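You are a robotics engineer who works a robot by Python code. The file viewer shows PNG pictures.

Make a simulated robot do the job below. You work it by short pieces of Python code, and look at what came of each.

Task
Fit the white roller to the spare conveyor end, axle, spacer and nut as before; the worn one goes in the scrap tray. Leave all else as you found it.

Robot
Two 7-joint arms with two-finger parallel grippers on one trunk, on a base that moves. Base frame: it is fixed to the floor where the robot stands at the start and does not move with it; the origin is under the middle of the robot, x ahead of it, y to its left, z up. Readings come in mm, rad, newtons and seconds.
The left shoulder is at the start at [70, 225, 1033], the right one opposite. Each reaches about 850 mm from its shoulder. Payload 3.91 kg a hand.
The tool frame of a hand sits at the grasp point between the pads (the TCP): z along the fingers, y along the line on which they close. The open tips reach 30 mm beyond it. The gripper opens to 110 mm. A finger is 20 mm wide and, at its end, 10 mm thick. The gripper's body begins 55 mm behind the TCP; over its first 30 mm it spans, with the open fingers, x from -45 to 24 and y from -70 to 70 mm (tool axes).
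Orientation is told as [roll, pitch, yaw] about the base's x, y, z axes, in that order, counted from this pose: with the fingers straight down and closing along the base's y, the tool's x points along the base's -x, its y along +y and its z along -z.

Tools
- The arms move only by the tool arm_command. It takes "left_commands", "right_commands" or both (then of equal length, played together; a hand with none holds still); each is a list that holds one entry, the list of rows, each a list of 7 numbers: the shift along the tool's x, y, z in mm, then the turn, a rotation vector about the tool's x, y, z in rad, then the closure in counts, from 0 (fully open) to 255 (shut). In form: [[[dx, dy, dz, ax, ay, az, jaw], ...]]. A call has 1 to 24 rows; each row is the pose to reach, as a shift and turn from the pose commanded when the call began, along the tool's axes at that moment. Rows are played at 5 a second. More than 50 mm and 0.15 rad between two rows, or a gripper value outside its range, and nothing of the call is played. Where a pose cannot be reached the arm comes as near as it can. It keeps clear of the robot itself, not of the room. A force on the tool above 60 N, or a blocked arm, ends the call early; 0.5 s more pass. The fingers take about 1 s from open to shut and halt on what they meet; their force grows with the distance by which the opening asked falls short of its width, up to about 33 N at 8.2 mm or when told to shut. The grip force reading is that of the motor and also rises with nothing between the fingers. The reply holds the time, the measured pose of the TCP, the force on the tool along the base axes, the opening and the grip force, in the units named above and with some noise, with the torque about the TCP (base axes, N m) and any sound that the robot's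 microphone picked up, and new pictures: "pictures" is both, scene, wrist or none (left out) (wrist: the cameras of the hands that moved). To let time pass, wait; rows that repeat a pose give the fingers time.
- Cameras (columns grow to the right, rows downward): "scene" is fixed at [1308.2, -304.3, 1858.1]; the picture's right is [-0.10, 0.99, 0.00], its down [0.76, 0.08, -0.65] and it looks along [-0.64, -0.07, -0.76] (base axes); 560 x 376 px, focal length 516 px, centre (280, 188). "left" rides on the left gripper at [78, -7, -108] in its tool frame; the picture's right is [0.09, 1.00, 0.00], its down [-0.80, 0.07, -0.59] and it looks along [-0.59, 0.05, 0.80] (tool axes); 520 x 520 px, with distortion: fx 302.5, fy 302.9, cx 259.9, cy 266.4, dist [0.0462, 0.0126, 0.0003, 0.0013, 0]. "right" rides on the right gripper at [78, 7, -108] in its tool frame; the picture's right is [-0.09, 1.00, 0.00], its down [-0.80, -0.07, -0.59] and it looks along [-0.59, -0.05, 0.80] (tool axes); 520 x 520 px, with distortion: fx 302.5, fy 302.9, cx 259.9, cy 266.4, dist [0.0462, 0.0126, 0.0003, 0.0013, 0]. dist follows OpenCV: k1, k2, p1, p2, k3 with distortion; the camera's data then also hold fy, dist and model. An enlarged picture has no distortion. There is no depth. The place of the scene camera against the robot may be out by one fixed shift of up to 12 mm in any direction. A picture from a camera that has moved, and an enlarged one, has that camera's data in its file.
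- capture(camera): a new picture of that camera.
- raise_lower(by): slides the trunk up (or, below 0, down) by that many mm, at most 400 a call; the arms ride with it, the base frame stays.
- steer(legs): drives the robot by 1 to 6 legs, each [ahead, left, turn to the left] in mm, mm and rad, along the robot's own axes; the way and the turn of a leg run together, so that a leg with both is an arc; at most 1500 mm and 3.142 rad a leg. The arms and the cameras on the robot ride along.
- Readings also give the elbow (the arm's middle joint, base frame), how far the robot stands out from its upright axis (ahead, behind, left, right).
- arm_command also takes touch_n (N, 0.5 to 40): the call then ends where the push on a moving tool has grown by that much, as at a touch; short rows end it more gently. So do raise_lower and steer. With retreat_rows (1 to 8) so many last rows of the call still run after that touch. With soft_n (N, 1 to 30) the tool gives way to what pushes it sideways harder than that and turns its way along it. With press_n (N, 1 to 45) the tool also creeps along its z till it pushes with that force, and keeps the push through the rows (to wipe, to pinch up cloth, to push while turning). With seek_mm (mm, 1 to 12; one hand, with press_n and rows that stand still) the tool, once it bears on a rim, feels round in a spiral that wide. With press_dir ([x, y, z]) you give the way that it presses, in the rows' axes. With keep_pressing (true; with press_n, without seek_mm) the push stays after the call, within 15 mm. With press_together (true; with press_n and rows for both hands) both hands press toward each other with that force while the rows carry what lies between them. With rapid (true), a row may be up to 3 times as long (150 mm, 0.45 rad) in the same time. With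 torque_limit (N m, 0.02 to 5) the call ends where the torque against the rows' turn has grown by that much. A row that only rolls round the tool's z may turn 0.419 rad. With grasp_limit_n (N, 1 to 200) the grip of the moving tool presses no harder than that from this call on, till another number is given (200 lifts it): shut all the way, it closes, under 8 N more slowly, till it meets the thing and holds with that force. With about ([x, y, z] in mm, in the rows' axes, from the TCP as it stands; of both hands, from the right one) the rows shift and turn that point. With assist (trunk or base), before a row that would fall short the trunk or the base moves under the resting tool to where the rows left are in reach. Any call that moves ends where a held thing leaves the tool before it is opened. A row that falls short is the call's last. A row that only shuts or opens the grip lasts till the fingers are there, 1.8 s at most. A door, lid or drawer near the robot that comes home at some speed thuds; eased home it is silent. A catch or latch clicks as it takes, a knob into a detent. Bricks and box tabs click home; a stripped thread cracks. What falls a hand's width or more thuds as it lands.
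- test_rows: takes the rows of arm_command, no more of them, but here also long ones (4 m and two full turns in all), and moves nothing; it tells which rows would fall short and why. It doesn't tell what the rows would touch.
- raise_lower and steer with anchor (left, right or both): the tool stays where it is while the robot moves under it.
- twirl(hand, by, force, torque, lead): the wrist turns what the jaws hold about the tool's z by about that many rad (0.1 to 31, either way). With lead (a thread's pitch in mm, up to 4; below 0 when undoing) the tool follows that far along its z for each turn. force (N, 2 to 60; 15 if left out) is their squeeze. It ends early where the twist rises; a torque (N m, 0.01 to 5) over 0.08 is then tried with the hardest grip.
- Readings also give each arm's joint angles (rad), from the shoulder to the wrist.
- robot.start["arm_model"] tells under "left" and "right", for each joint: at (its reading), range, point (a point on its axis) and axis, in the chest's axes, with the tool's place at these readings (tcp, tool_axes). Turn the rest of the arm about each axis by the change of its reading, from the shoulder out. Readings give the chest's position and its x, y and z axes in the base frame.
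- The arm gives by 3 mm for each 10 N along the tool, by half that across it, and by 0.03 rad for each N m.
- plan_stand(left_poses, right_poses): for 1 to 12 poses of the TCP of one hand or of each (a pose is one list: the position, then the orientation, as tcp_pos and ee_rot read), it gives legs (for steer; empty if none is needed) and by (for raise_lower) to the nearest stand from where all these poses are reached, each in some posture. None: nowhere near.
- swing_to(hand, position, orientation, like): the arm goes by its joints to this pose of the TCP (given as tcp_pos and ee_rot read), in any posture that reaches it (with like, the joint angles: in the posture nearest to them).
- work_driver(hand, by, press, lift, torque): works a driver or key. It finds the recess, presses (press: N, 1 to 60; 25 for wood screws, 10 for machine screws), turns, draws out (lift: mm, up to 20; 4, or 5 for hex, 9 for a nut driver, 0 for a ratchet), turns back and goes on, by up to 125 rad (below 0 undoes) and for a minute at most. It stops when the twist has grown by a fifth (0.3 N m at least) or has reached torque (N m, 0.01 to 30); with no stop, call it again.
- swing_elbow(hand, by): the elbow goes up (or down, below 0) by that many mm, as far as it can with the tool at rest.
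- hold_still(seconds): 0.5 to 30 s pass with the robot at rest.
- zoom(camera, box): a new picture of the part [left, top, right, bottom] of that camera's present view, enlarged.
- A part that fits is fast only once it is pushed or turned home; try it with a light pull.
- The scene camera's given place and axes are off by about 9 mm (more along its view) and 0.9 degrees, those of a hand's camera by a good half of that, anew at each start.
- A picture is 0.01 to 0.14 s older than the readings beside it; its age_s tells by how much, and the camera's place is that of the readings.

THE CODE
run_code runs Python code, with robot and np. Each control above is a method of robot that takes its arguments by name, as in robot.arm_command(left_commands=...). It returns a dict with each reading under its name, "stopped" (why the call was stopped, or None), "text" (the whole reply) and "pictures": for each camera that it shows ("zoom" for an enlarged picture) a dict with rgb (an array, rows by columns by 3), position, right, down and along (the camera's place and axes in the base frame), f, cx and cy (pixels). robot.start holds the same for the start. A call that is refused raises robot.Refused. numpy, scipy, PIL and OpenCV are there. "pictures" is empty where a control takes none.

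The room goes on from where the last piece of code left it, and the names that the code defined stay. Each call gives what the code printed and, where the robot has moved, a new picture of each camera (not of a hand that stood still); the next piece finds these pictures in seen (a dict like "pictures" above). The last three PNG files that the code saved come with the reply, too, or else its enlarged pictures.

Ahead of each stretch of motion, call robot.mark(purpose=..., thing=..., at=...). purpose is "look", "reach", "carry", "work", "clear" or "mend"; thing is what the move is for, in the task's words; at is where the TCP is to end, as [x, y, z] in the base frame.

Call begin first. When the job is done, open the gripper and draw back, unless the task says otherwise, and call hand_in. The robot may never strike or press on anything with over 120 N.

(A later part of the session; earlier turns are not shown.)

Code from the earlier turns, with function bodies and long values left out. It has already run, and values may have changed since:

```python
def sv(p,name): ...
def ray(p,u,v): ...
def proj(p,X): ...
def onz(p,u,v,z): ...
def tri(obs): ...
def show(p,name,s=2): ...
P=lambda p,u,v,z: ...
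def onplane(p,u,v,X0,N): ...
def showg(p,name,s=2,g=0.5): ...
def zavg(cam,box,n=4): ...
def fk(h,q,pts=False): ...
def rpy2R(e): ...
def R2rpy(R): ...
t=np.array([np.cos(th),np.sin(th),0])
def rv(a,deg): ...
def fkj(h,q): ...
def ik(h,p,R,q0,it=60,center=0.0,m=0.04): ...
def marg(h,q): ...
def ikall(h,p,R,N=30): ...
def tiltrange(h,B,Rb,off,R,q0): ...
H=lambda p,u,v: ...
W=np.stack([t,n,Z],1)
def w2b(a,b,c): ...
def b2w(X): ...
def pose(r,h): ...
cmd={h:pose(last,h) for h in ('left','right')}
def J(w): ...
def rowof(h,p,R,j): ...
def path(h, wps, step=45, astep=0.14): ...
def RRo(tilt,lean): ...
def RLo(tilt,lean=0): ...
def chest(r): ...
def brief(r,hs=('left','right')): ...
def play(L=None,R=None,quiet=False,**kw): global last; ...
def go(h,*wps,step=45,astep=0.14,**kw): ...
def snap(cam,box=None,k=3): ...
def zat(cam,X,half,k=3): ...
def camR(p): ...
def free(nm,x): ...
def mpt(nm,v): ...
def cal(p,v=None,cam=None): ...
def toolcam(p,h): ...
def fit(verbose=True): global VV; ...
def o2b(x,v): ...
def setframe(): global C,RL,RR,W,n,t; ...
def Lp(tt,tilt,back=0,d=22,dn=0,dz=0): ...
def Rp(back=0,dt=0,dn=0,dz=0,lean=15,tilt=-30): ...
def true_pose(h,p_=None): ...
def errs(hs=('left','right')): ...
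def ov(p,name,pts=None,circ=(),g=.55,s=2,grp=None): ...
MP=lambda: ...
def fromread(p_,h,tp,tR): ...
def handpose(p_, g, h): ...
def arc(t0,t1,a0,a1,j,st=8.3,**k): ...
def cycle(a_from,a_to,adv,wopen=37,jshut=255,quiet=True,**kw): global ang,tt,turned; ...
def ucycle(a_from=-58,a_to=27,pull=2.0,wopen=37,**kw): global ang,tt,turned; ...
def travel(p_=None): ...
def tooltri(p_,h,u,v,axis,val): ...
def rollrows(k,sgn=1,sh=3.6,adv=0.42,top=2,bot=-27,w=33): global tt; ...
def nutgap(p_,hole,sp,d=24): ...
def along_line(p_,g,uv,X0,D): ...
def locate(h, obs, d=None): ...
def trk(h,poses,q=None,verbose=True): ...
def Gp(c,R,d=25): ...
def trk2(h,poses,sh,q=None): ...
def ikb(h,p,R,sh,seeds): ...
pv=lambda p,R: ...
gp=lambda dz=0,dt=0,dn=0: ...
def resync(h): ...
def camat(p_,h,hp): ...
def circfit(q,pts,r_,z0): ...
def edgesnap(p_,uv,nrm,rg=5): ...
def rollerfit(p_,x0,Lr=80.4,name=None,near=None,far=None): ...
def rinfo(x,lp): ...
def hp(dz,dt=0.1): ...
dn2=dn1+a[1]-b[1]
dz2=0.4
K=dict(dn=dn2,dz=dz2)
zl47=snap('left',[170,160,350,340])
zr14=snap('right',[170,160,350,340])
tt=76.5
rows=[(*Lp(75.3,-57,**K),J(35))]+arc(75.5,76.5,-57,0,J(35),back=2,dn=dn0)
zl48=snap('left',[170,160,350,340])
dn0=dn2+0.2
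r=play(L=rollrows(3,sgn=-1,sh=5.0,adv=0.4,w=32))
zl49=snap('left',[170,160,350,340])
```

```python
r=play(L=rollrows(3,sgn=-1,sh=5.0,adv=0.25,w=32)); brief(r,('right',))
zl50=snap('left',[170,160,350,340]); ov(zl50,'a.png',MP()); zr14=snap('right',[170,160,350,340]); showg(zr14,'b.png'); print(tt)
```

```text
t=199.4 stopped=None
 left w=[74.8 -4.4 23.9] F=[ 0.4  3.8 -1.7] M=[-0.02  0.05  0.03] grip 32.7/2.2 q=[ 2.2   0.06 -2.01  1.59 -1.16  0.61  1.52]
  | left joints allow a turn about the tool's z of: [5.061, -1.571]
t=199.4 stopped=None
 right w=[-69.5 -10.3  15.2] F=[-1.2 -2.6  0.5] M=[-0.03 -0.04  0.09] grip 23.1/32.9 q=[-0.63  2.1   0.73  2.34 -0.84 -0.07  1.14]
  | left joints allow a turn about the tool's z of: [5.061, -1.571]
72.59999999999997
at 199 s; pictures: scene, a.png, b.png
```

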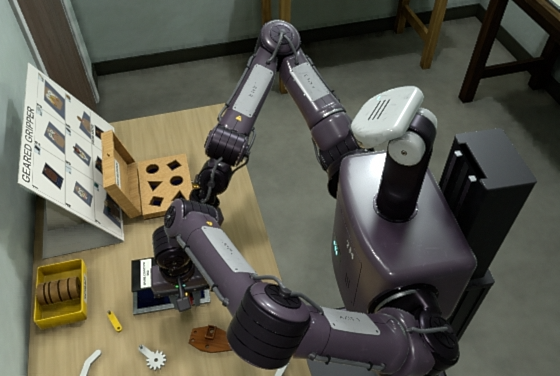

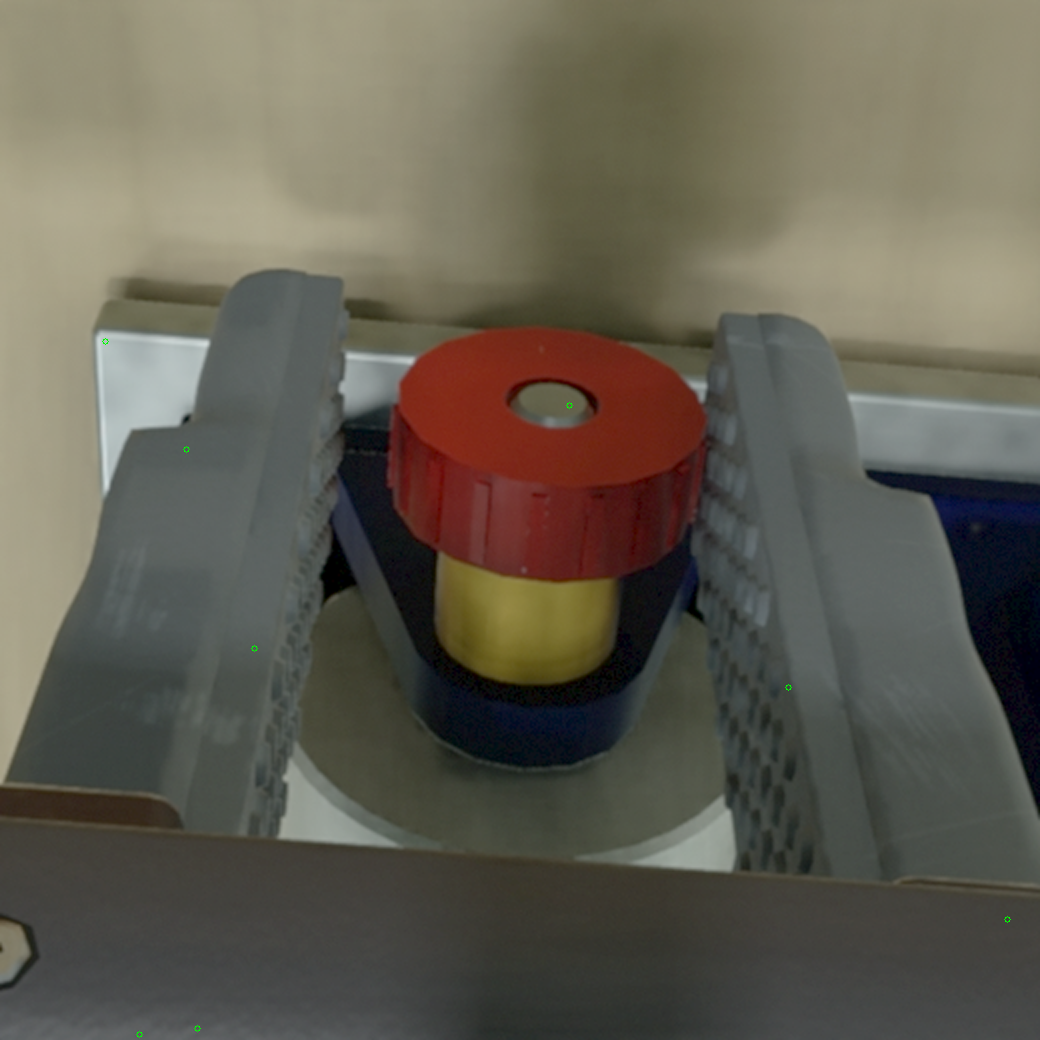

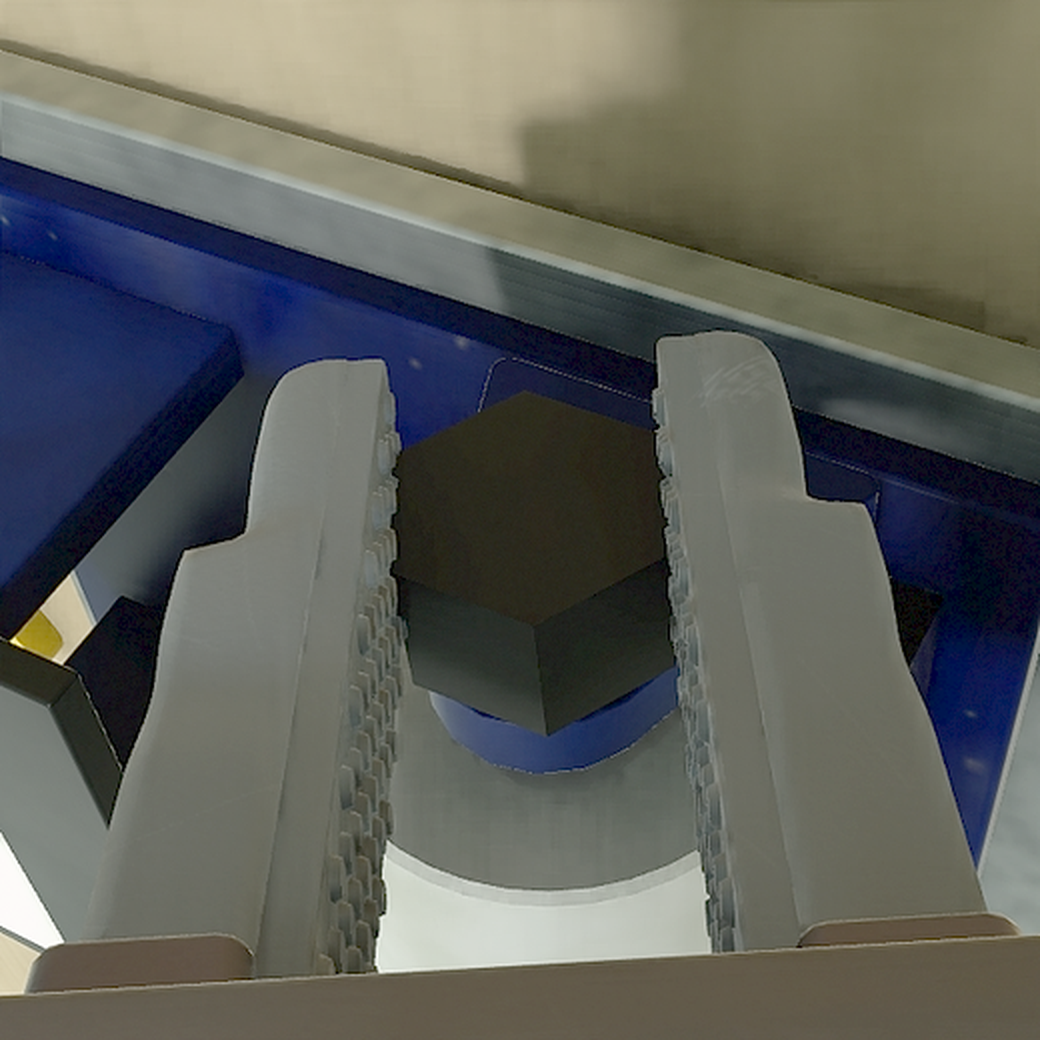

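```python
K=dict(dn=dn2,dz=0.2)
rows=rollrows(1,sgn=-1,sh=5.0,adv=0.15,w=32)
rows+=[(*Lp(tt,0,2,dn=dn0),J(36))]+arc(tt,71.5,0,20,J(36),**K)+[(*Lp(71.5,20,**K),255)]
r=play(L=rows); brief(r,('right',))
zl51=snap('left',[170,160,350,340]); ov(zl51,'a.png',MP())
r=play(L=arc(71.5,71.3,20,-57,255,st=5.2,**K),torque_limit=0.35); brief(r,('right',))
def tiltof(R): z=W.T@R[:,2]; return np.degrees(np.arctan2(-z[1],-z[2]))
print(tiltof(pose(r,'left')[1]))
zl52=snap('left',[170,160,350,340]); ov(zl52,'b.png',MP()); zr14=snap('right',[170,160,350,340]); showg(zr14,'c.png')
```

```text
t=202.8 stopped=None
 left w=[71.7  7.  22.4] F=[ 0.4 -2.1 -0.2] M=[0.04 0.01 0.02] grip 26.5/33.2 q=[ 2.14 -0.15 -2.22  1.18 -1.26  1.11  1.2 ]
  | left joints allow a turn about the tool's z of: [4.887, -1.92]
t=202.8 stopped=None
 right w=[-69.3 -10.5  15.2] F=[ 0.9  0.7 -0.1] M=[-0.01 -0.02 -0.03] grip 23.1/33.0 q=[-0.63  2.1   0.73  2.34 -0.84 -0.07  1.14]
  | left joints allow a turn about the tool's z of: [4.887, -1.92]
t=206.2 stopped=None
 left w=[ 73.9 -19.2  12.2] F=[-1.  -0.7  0.3] M=[ 0.03 -0.01  0.02] grip 26.5/33.1 q=[ 2.33 -0.23 -2.05  2.1  -1.32 -0.42  2.34]
  | left joints allow a turn about the tool's z of: [0.0, -0.698]
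t=206.2 stopped=None
 right w=[-69.2  -9.8  15.1] F=[ 2.6 -0.3  0.5] M=[-0.02  0.09  0.08] grip 23.1/32.5 q=[-0.63  2.1   0.73  2.34 -0.84 -0.06  1.14]
  | left joints allow a turn about the tool's z of: [0.0, -0.698]
-57.41048308944949
at 206 s; pictures: scene, left, a.png, b.png, c.png
```

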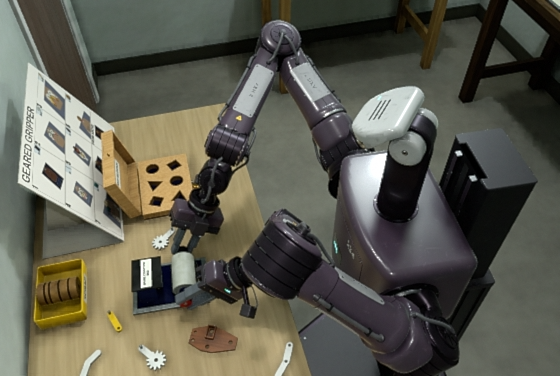

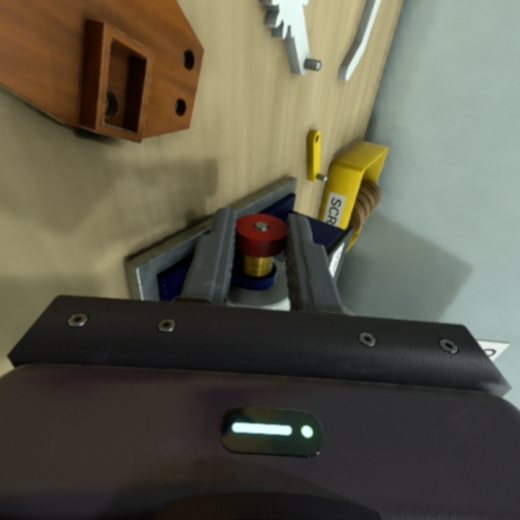

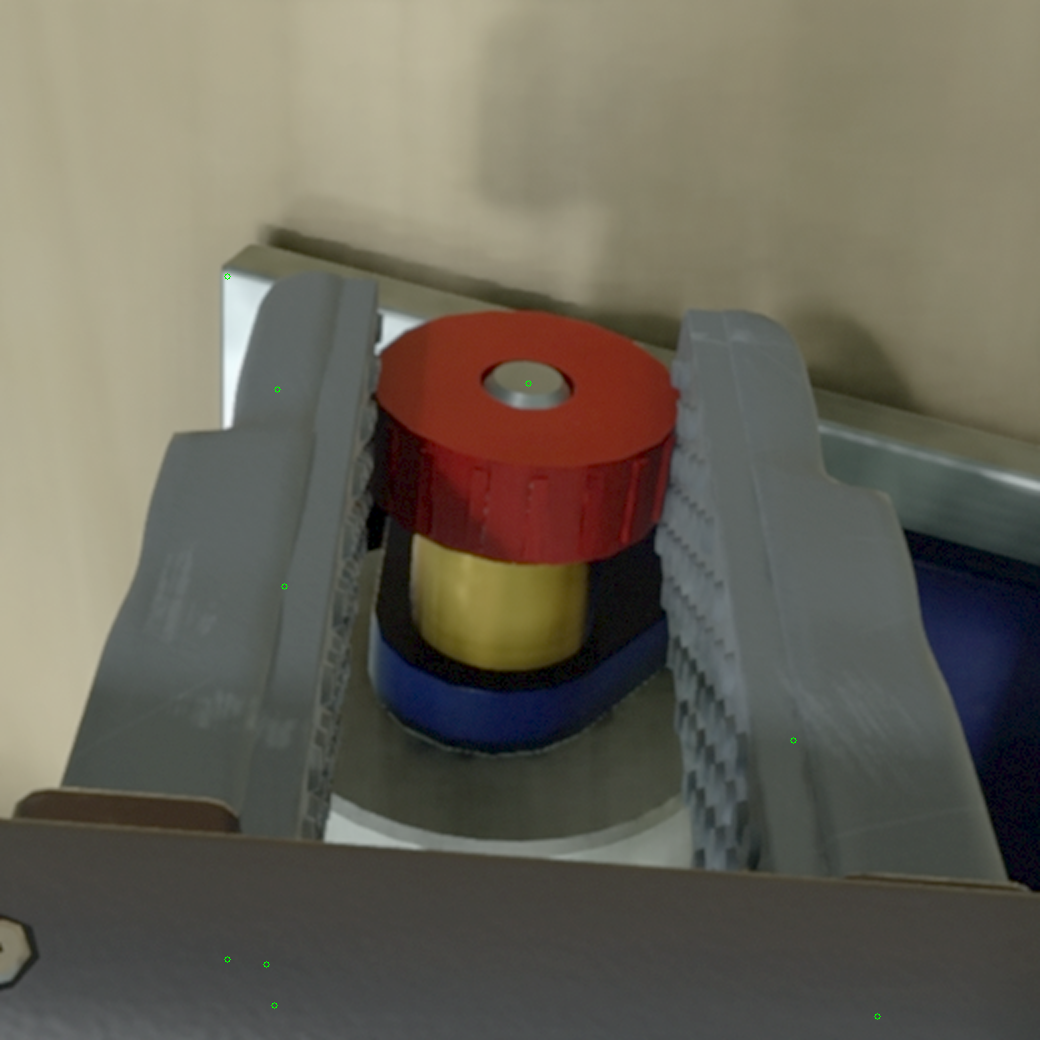

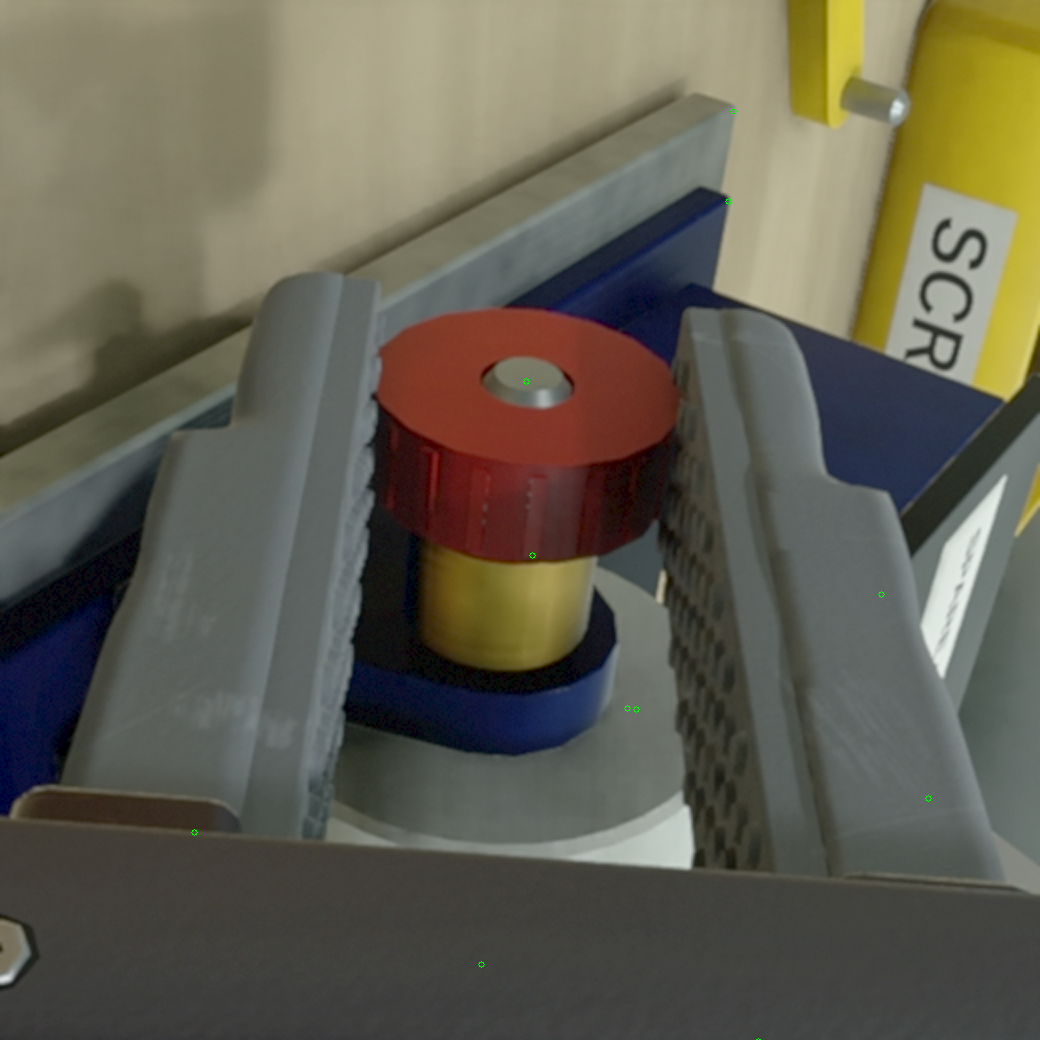

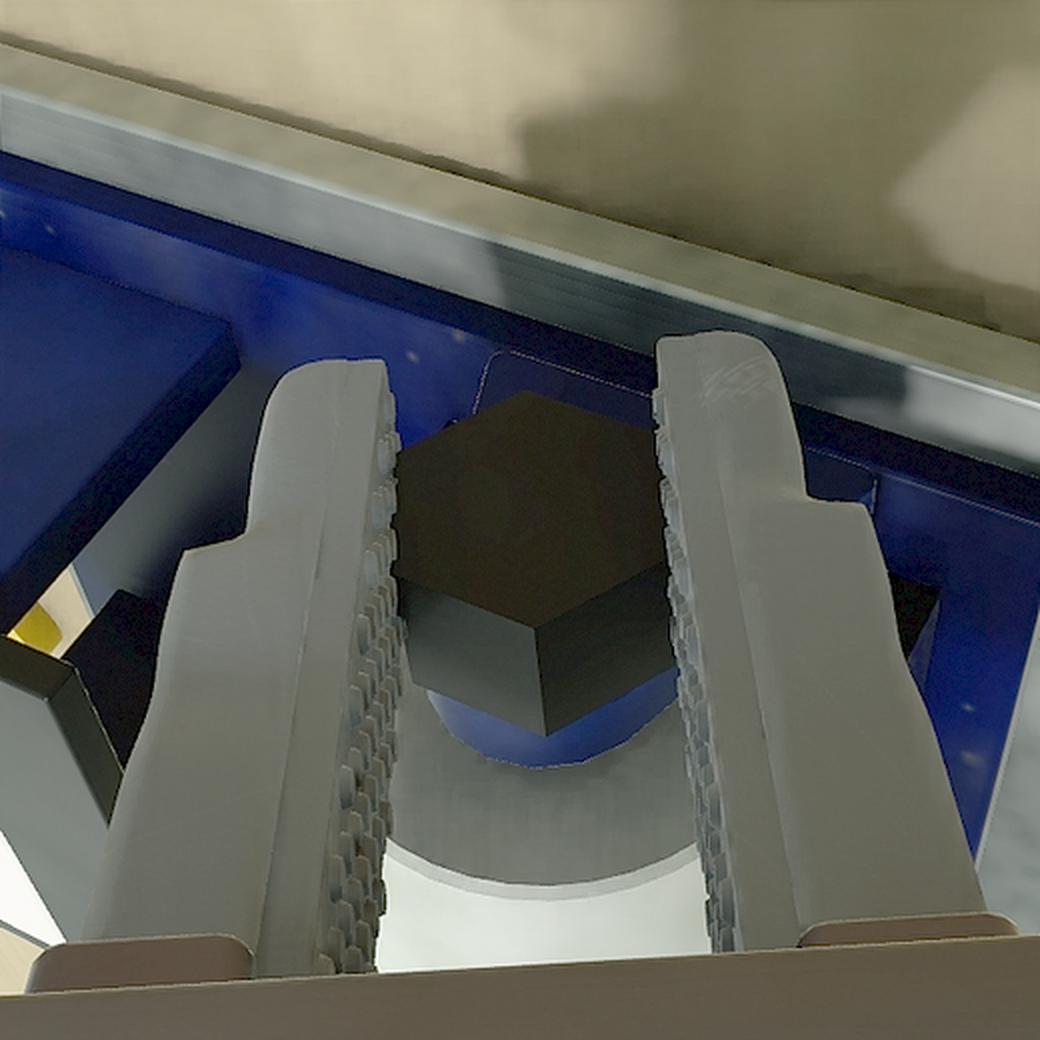

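```python
rows=[(*Lp(71.3,-57,**K),J(37))]+arc(71.3,71.5,-57,10,J(37),st=8.5,**K)+[(*Lp(71.5,10,**K),255)]
r=play(L=rows,quiet=True)
r=play(L=arc(71.5,71.2,10,-57,255,st=4.2,**K),torque_limit=0.35); brief(r,('right',))
print(tiltof(pose(r,'left')[1]))
zl53=snap('left',[170,160,350,340]); ov(zl53,'b.png',None); zr14=snap('right',[170,160,350,340]); showg(zr14,'c.png')
```

```text
t=213.0 stopped=None
 left w=[ 72.9 -20.6  12.2] F=[ 2.2 -0.5 -0.6] M=[0.08 0.06 0.01] grip 25.2/32.8 q=[ 2.33 -0.23 -2.05  2.1  -1.32 -0.41  2.34]
  | left joints allow a turn about the tool's z of: [0.0, -0.698]
t=213.0 stopped=None
 right w=[-69.   -9.7  15.1] F=[1.3 0.1 0.3] M=[-0.02  0.04  0.07] grip 23.1/32.7 q=[-0.63  2.1   0.73  2.34 -0.84 -0.07  1.14]
  | left joints allow a turn about the tool's z of: [0.0, -0.698]
-57.181172793176216
at 213 s; pictures: scene, b.png, c.png
```

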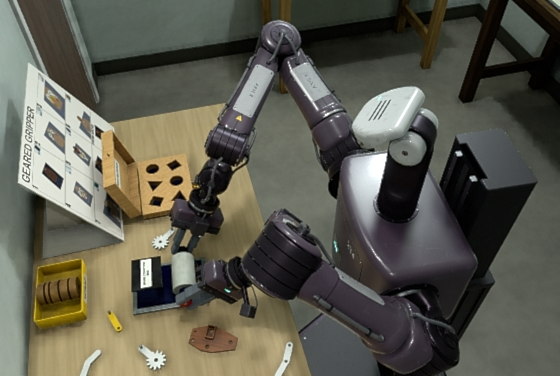

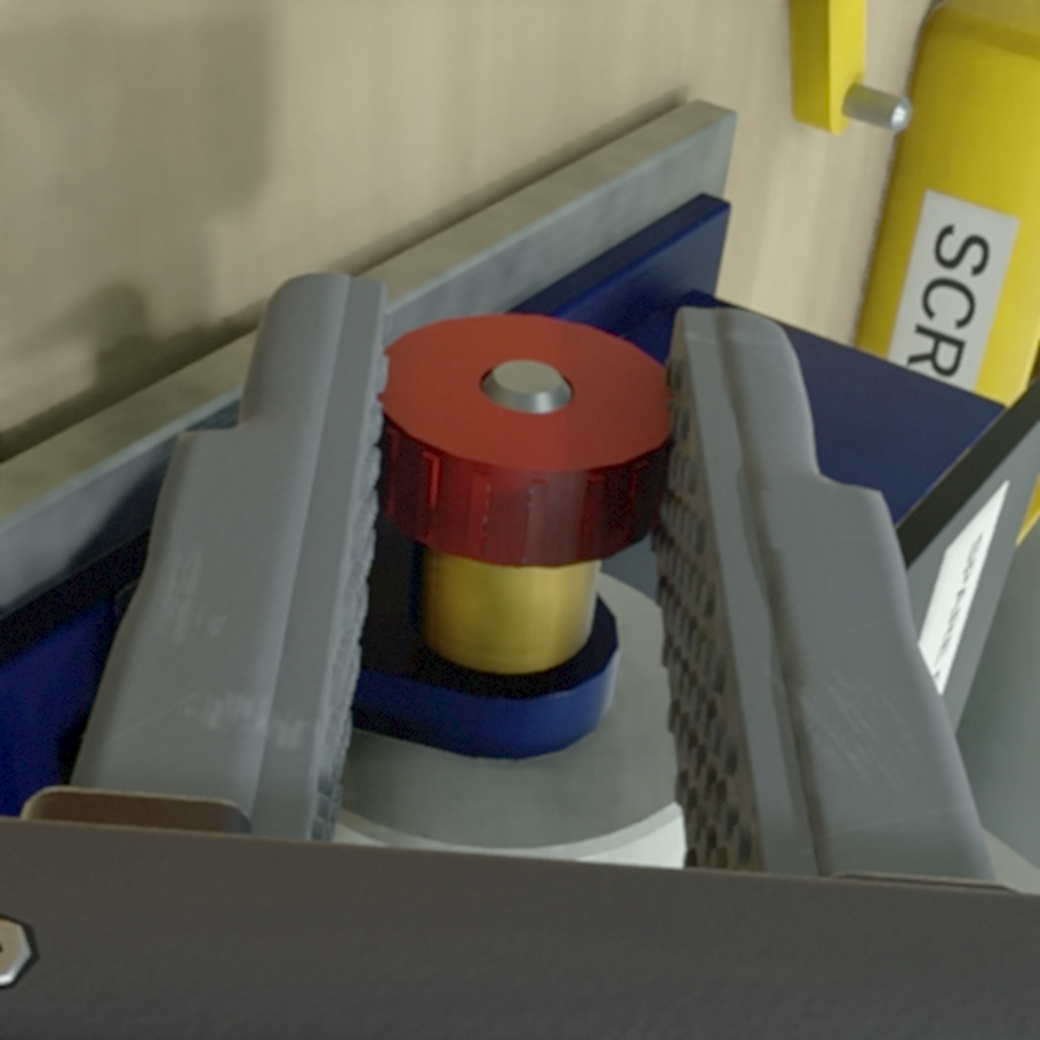

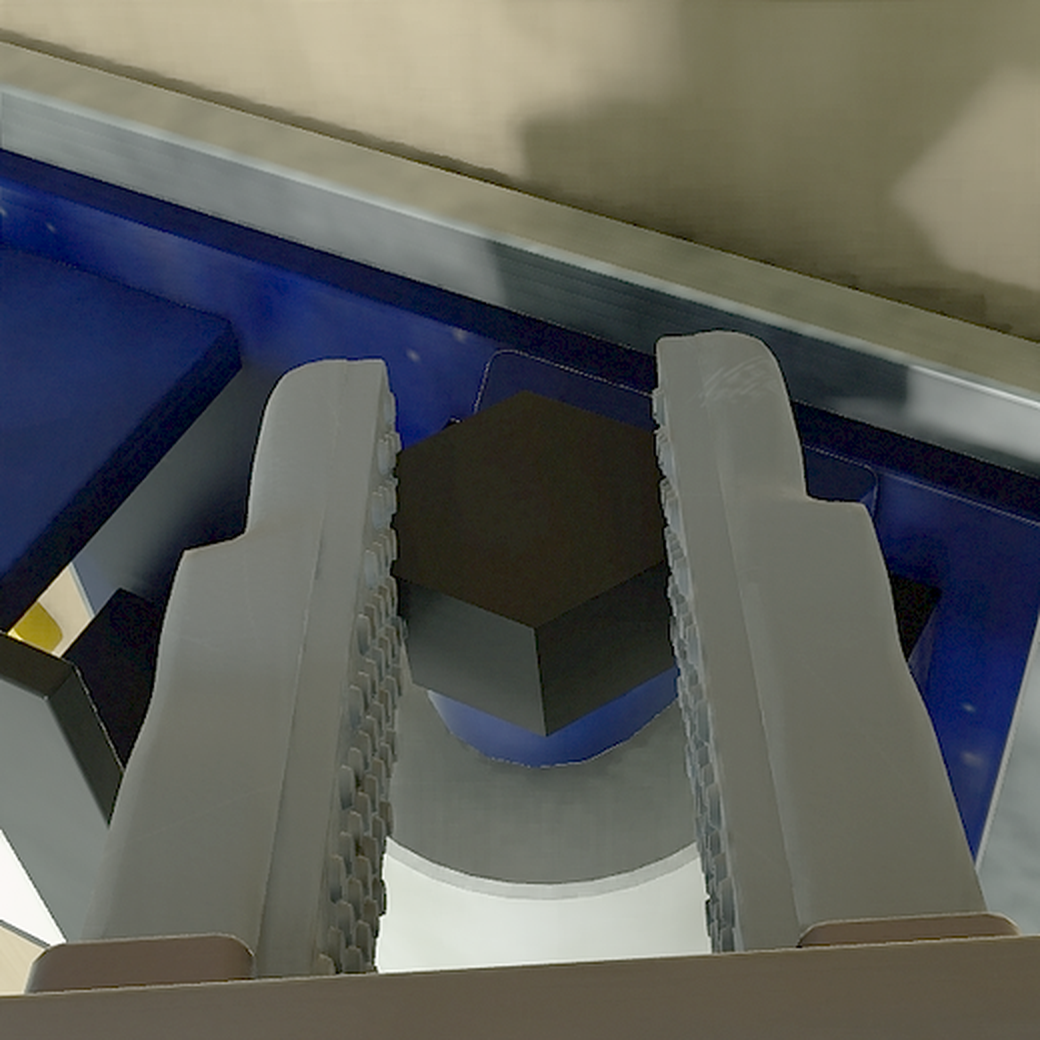

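```python
rows=[(*Lp(71.2,-57,**K),J(37))]+arc(71.2,71.5,-57,0,J(37),st=8.5,**K)+[(*Lp(71.5,0,**K),255)]
r=play(L=rows)
r=play(L=arc(71.5,71.3,0,-57,255,st=3.6,**K),torque_limit=0.3); brief(r,('right',))
print(tiltof(pose(r,'left')[1]))
zl54=snap('left',[170,160,350,340]); ov(zl54,'b.png',None); zr14=snap('right',[170,160,350,340]); showg(zr14,'c.png')
```

```text
t=216.2 stopped=None
 left w=[74.6 -1.1 23.8] F=[2.9 0.6 1.9] M=[-0.   -0.02  0.  ] grip 26.6/33.0 q=[ 2.19  0.05 -2.01  1.56 -1.18  0.61  1.5 ]
  | left joints allow a turn about the tool's z of: [5.061, -1.571]
resync left 9.9 0.4
t=218.9 stopped=stopped in row 11 (left hand): the torque grew by the amount asked; the commanded pose is now the measured one
 left w=[ 73.6 -12.7  19.2] F=[ 1.  -1.7  0.2] M=[ 0.    0.02 -0.01] grip 24.9/33.3 q=[ 2.29  0.04 -1.98  1.99 -1.15 -0.05  1.92]
  | left joints allow a turn about the tool's z of: [3.491, -1.047]
  | stopped in row 11 (left hand): the torque grew by the amount asked; the commanded pose is now the measured one
t=218.9 stopped=stopped in row 11 (left hand): the torque grew by the amount asked; the commanded pose is now the measured one
 right w=[-69.1  -9.7  14.9] F=[ 2.4 -0.3  0.8] M=[0.05 0.05 0.05] grip 23.1/33.1 q=[-0.63  2.09  0.73  2.34 -0.84 -0.07  1.13]
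  | left joints allow a turn about the tool's z of: [3.491, -1.047]
  | stopped in row 11 (left hand): the torque grew by the amount asked; the commanded pose is now the measured one
-34.09118611330189
at 219 s; pictures: scene, left, b.png, c.png
```

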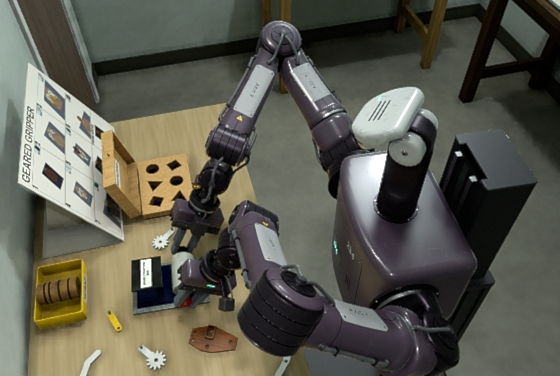

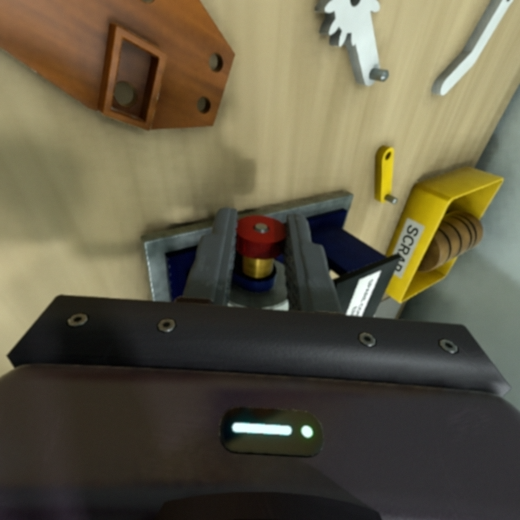

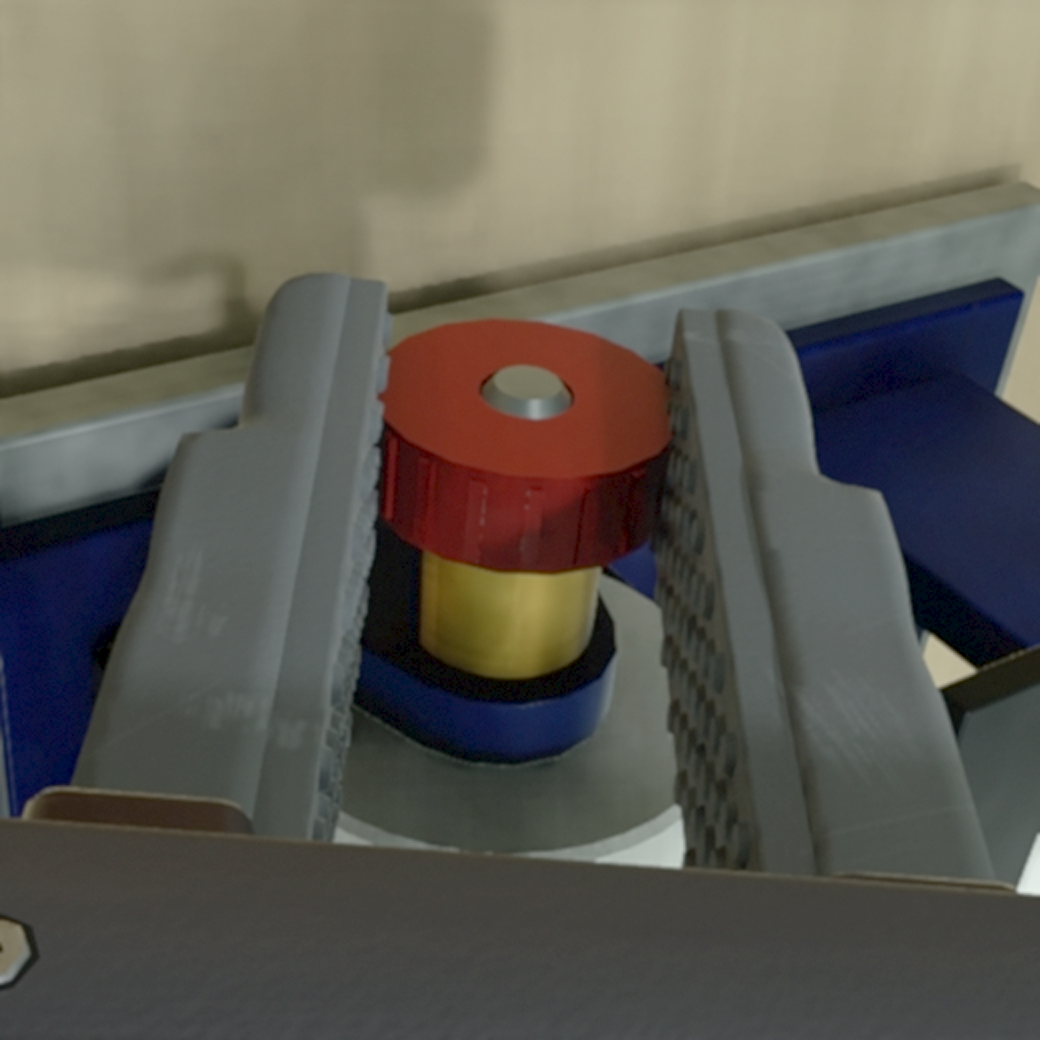

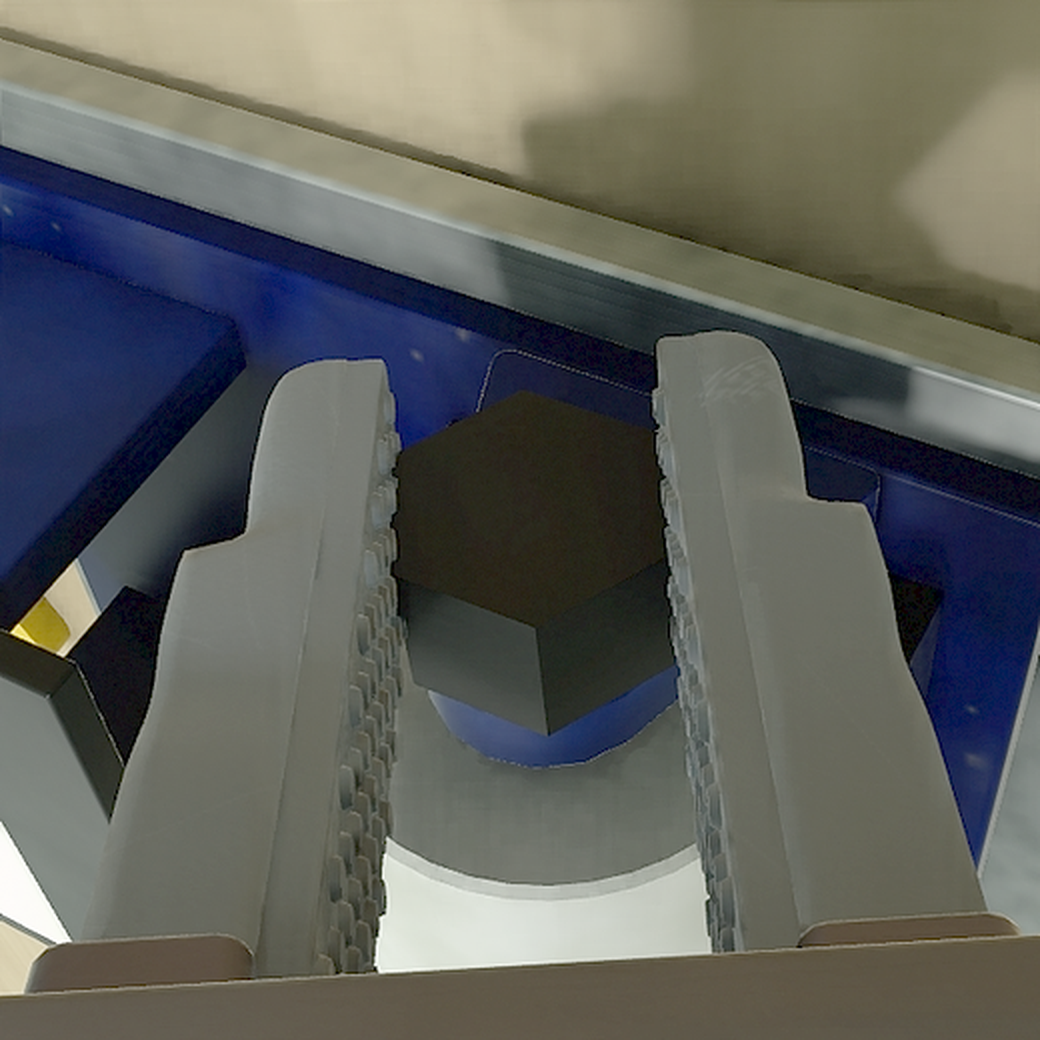

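```python
p0_,R0c=cmd['left']
r=go('left',(p0_+2.5*t,None,255,2),(None,None,None,1)); brief(r,('right',))
zl55=snap('left',[170,160,350,340]); ov(zl55,'a.png',None)
if t@np.array(r['left_ft_force'])<-1.5:
    pr_,Rr_=cmd['right']
    endL=(w2b(150,-130,150),RLo(-20)); endR=(w2b(-150,-90,160),RRo(-20,15))
    robot.mark(purpose='clear',thing='nut and axle head',at=endL[0].tolist())
    r=play(L=[(p0_+1*t,R0c,J(42))]*3,R=[(pr_,Rr_,J(40))]*3)
    if r['left_grip_width']>38 and r['right_grip_width']>36:
        pl=path('left',[(p0_+3*t-R0c[:,2]*40,R0c,J(42),3),(p0_+15*t-R0c[:,2]*75,R0c,J(60),1),(*endL,0,4)])
        pr=path('right',[(pr_-2*t-Rr_[:,2]*40,Rr_,J(40),3),(pr_-8*t-Rr_[:,2]*75,Rr_,J(60),1),(*endR,0,4)])
        r=play(L=pl,R=pr)
        zs8=snap('scene',[140,238,230,318]); showg(zs8,'b.png',g=.7)
        zl56=zat('left',w2b(35,0,0),75); showg(zl56,'c.png',g=.6)
```

```text
t=219.5 stopped=None
 left w=[ 73.6 -12.7  19.2] F=[-5.  -0.9 -0.1] M=[ 0.04  0.02 -0.02] grip 24.9/33.1 q=[ 2.29  0.04 -1.98  1.99 -1.15 -0.05  1.92]
  | left joints allow a turn about the tool's z of: [3.665, -1.047]
t=219.5 stopped=None
 right w=[-69.1  -9.7  14.9] F=[4.6 0.  0.3] M=[ 0.06 -0.02 -0.05] grip 23.1/33.2 q=[-0.63  2.09  0.73  2.34 -0.84 -0.07  1.14]
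  | left joints allow a turn about the tool's z of: [3.665, -1.047]
t=220.5 stopped=None
 left w=[ 74.8 -12.7  19. ] F=[ 0.6 -0.3 -0.2] M=[ 0.04 -0.01  0.01] grip 42.0/0.2 q=[ 2.29  0.04 -1.97  1.99 -1.16 -0.04  1.92]
 right w=[-69.7  -9.5  15.1] F=[ 0.3 -0.3 -0.3] M=[-0.02  0.02 -0.02] grip 40.0/0.1 q=[-0.63  2.09  0.73  2.34 -0.84 -0.07  1.13]
  | left joints allow a turn about the tool's z of: [3.491, -1.047]
  | right joints allow a turn about the tool's z of: [1.92, -4.189]
t=223.0 stopped=None
 left w=[ 148.8 -130.7  149.9] F=[ 0.2 -0.6  0.6] M=[-0.02 -0.01  0.02] grip 110.0/0.0 q=[ 2.66  0.44 -1.72  2.26 -1.25  0.62  1.87]
 right w=[-148.6  -93.1  158.5] F=[1.3 0.2 0.6] M=[0. 0. 0.] grip 109.4/0.0 q=[ 0.04  1.87  0.7   2.3  -1.4   0.61  0.98]
  | left joints allow a turn about the tool's z of: [4.887, -1.047]
  | right joints allow a turn about the tool's z of: [1.92, -4.014]
at 223 s; pictures: scene, right, left, a.png, b.png, c.png
```

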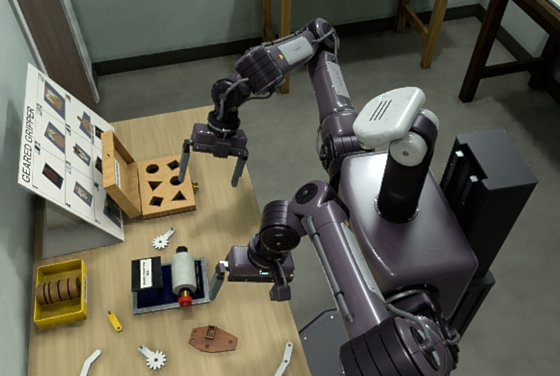

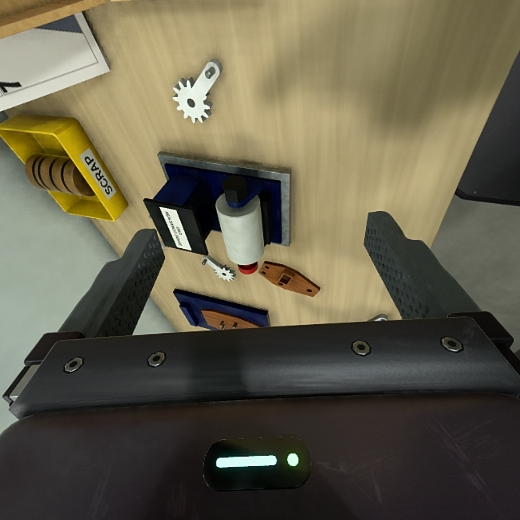

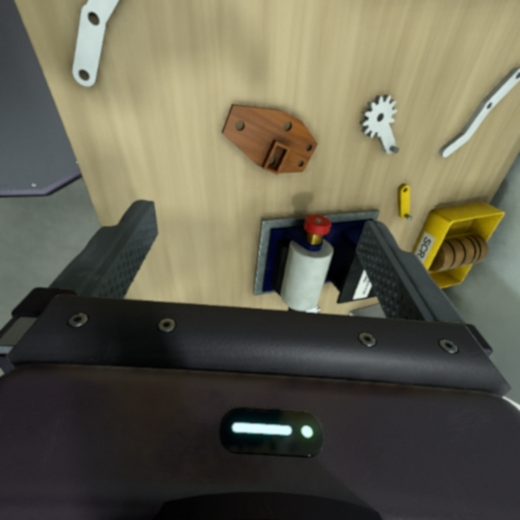

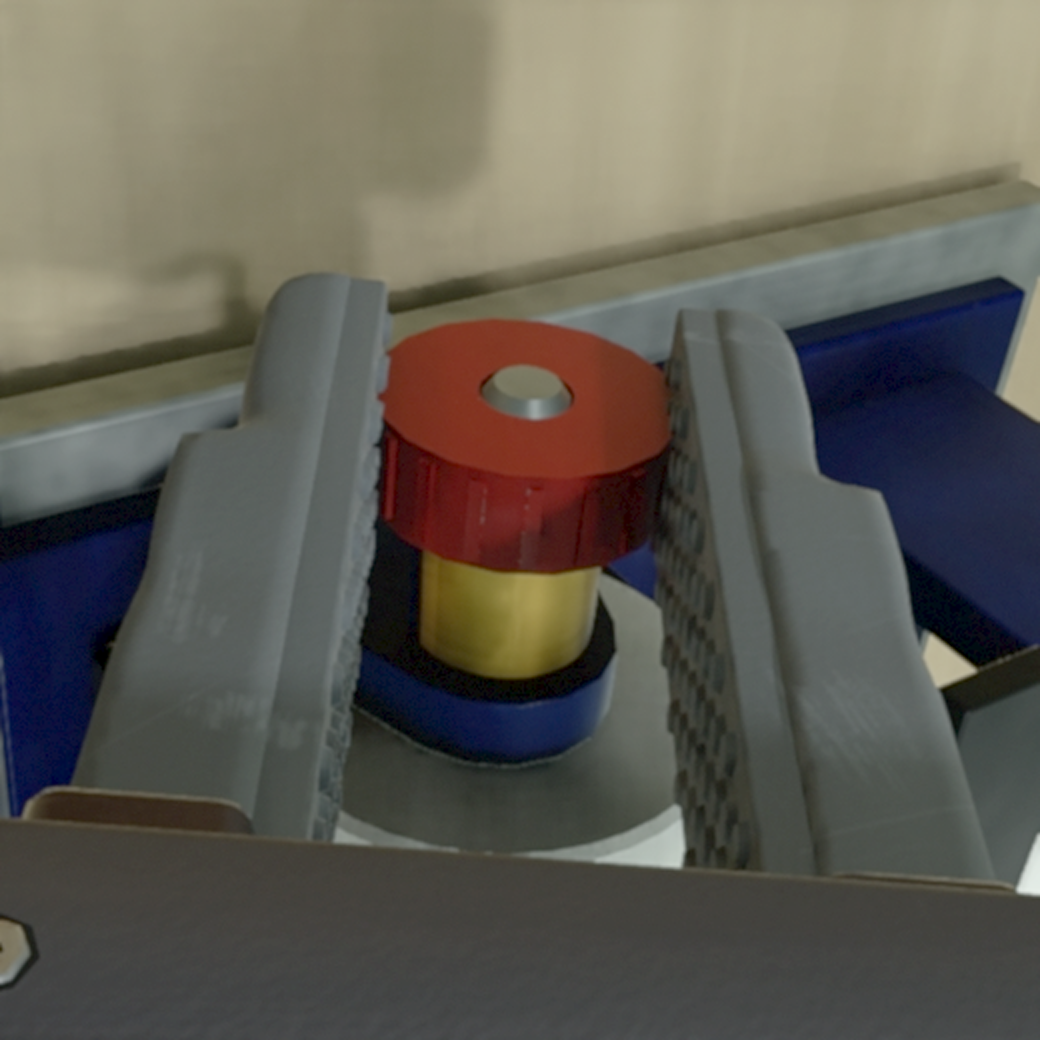

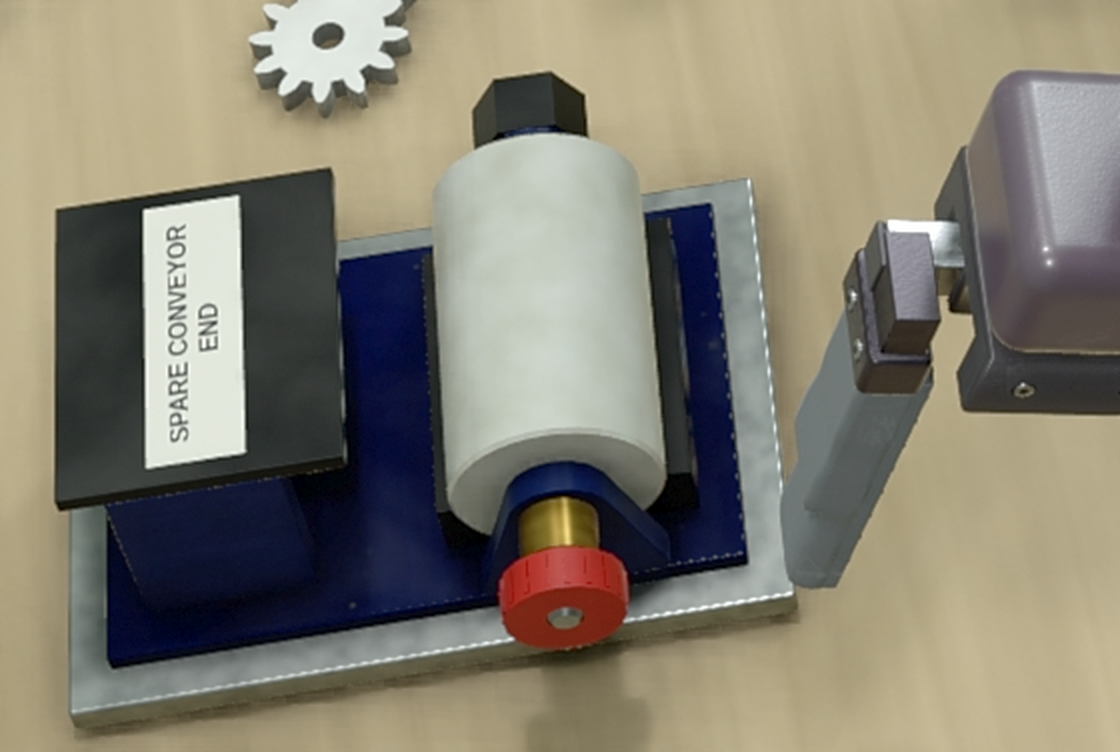

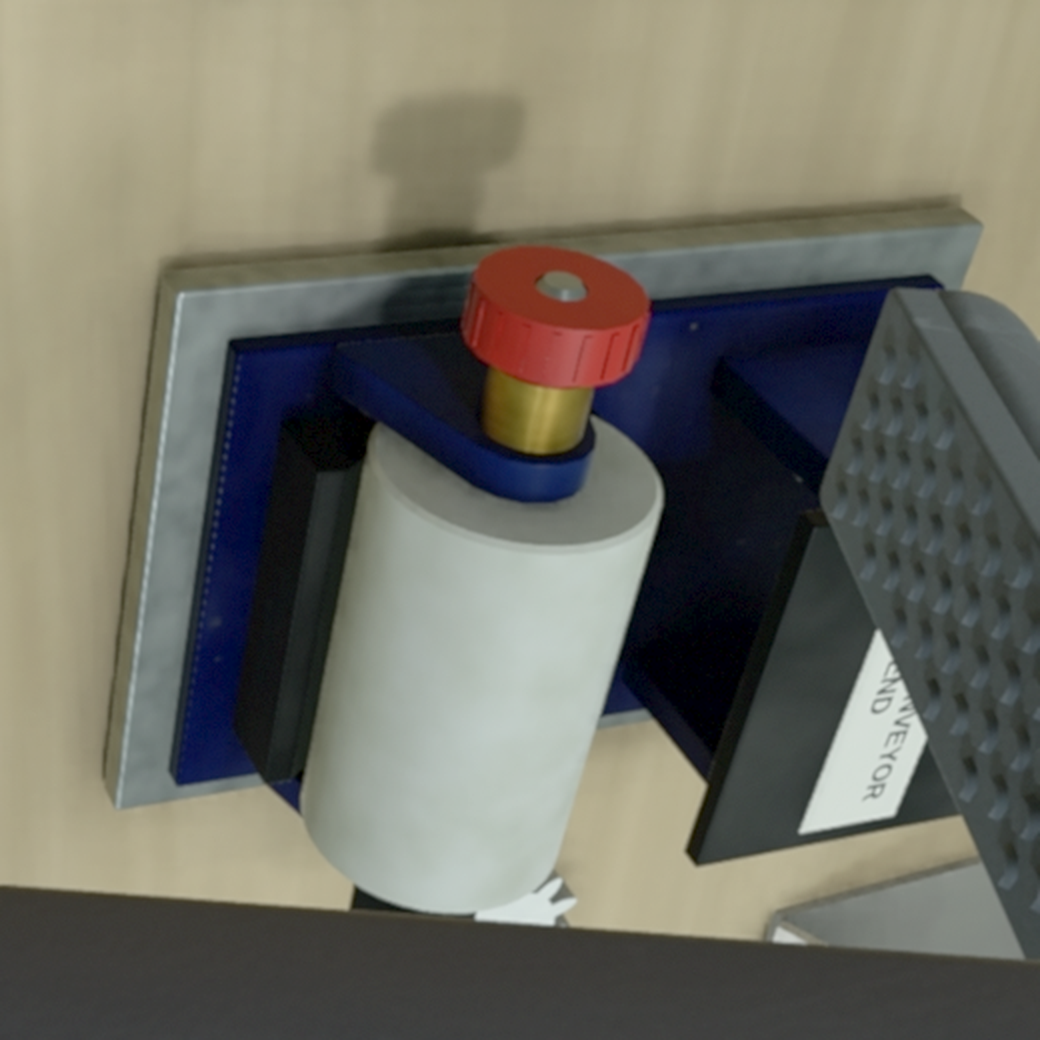

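Request:
hand_in()

```text
Handed in.
```

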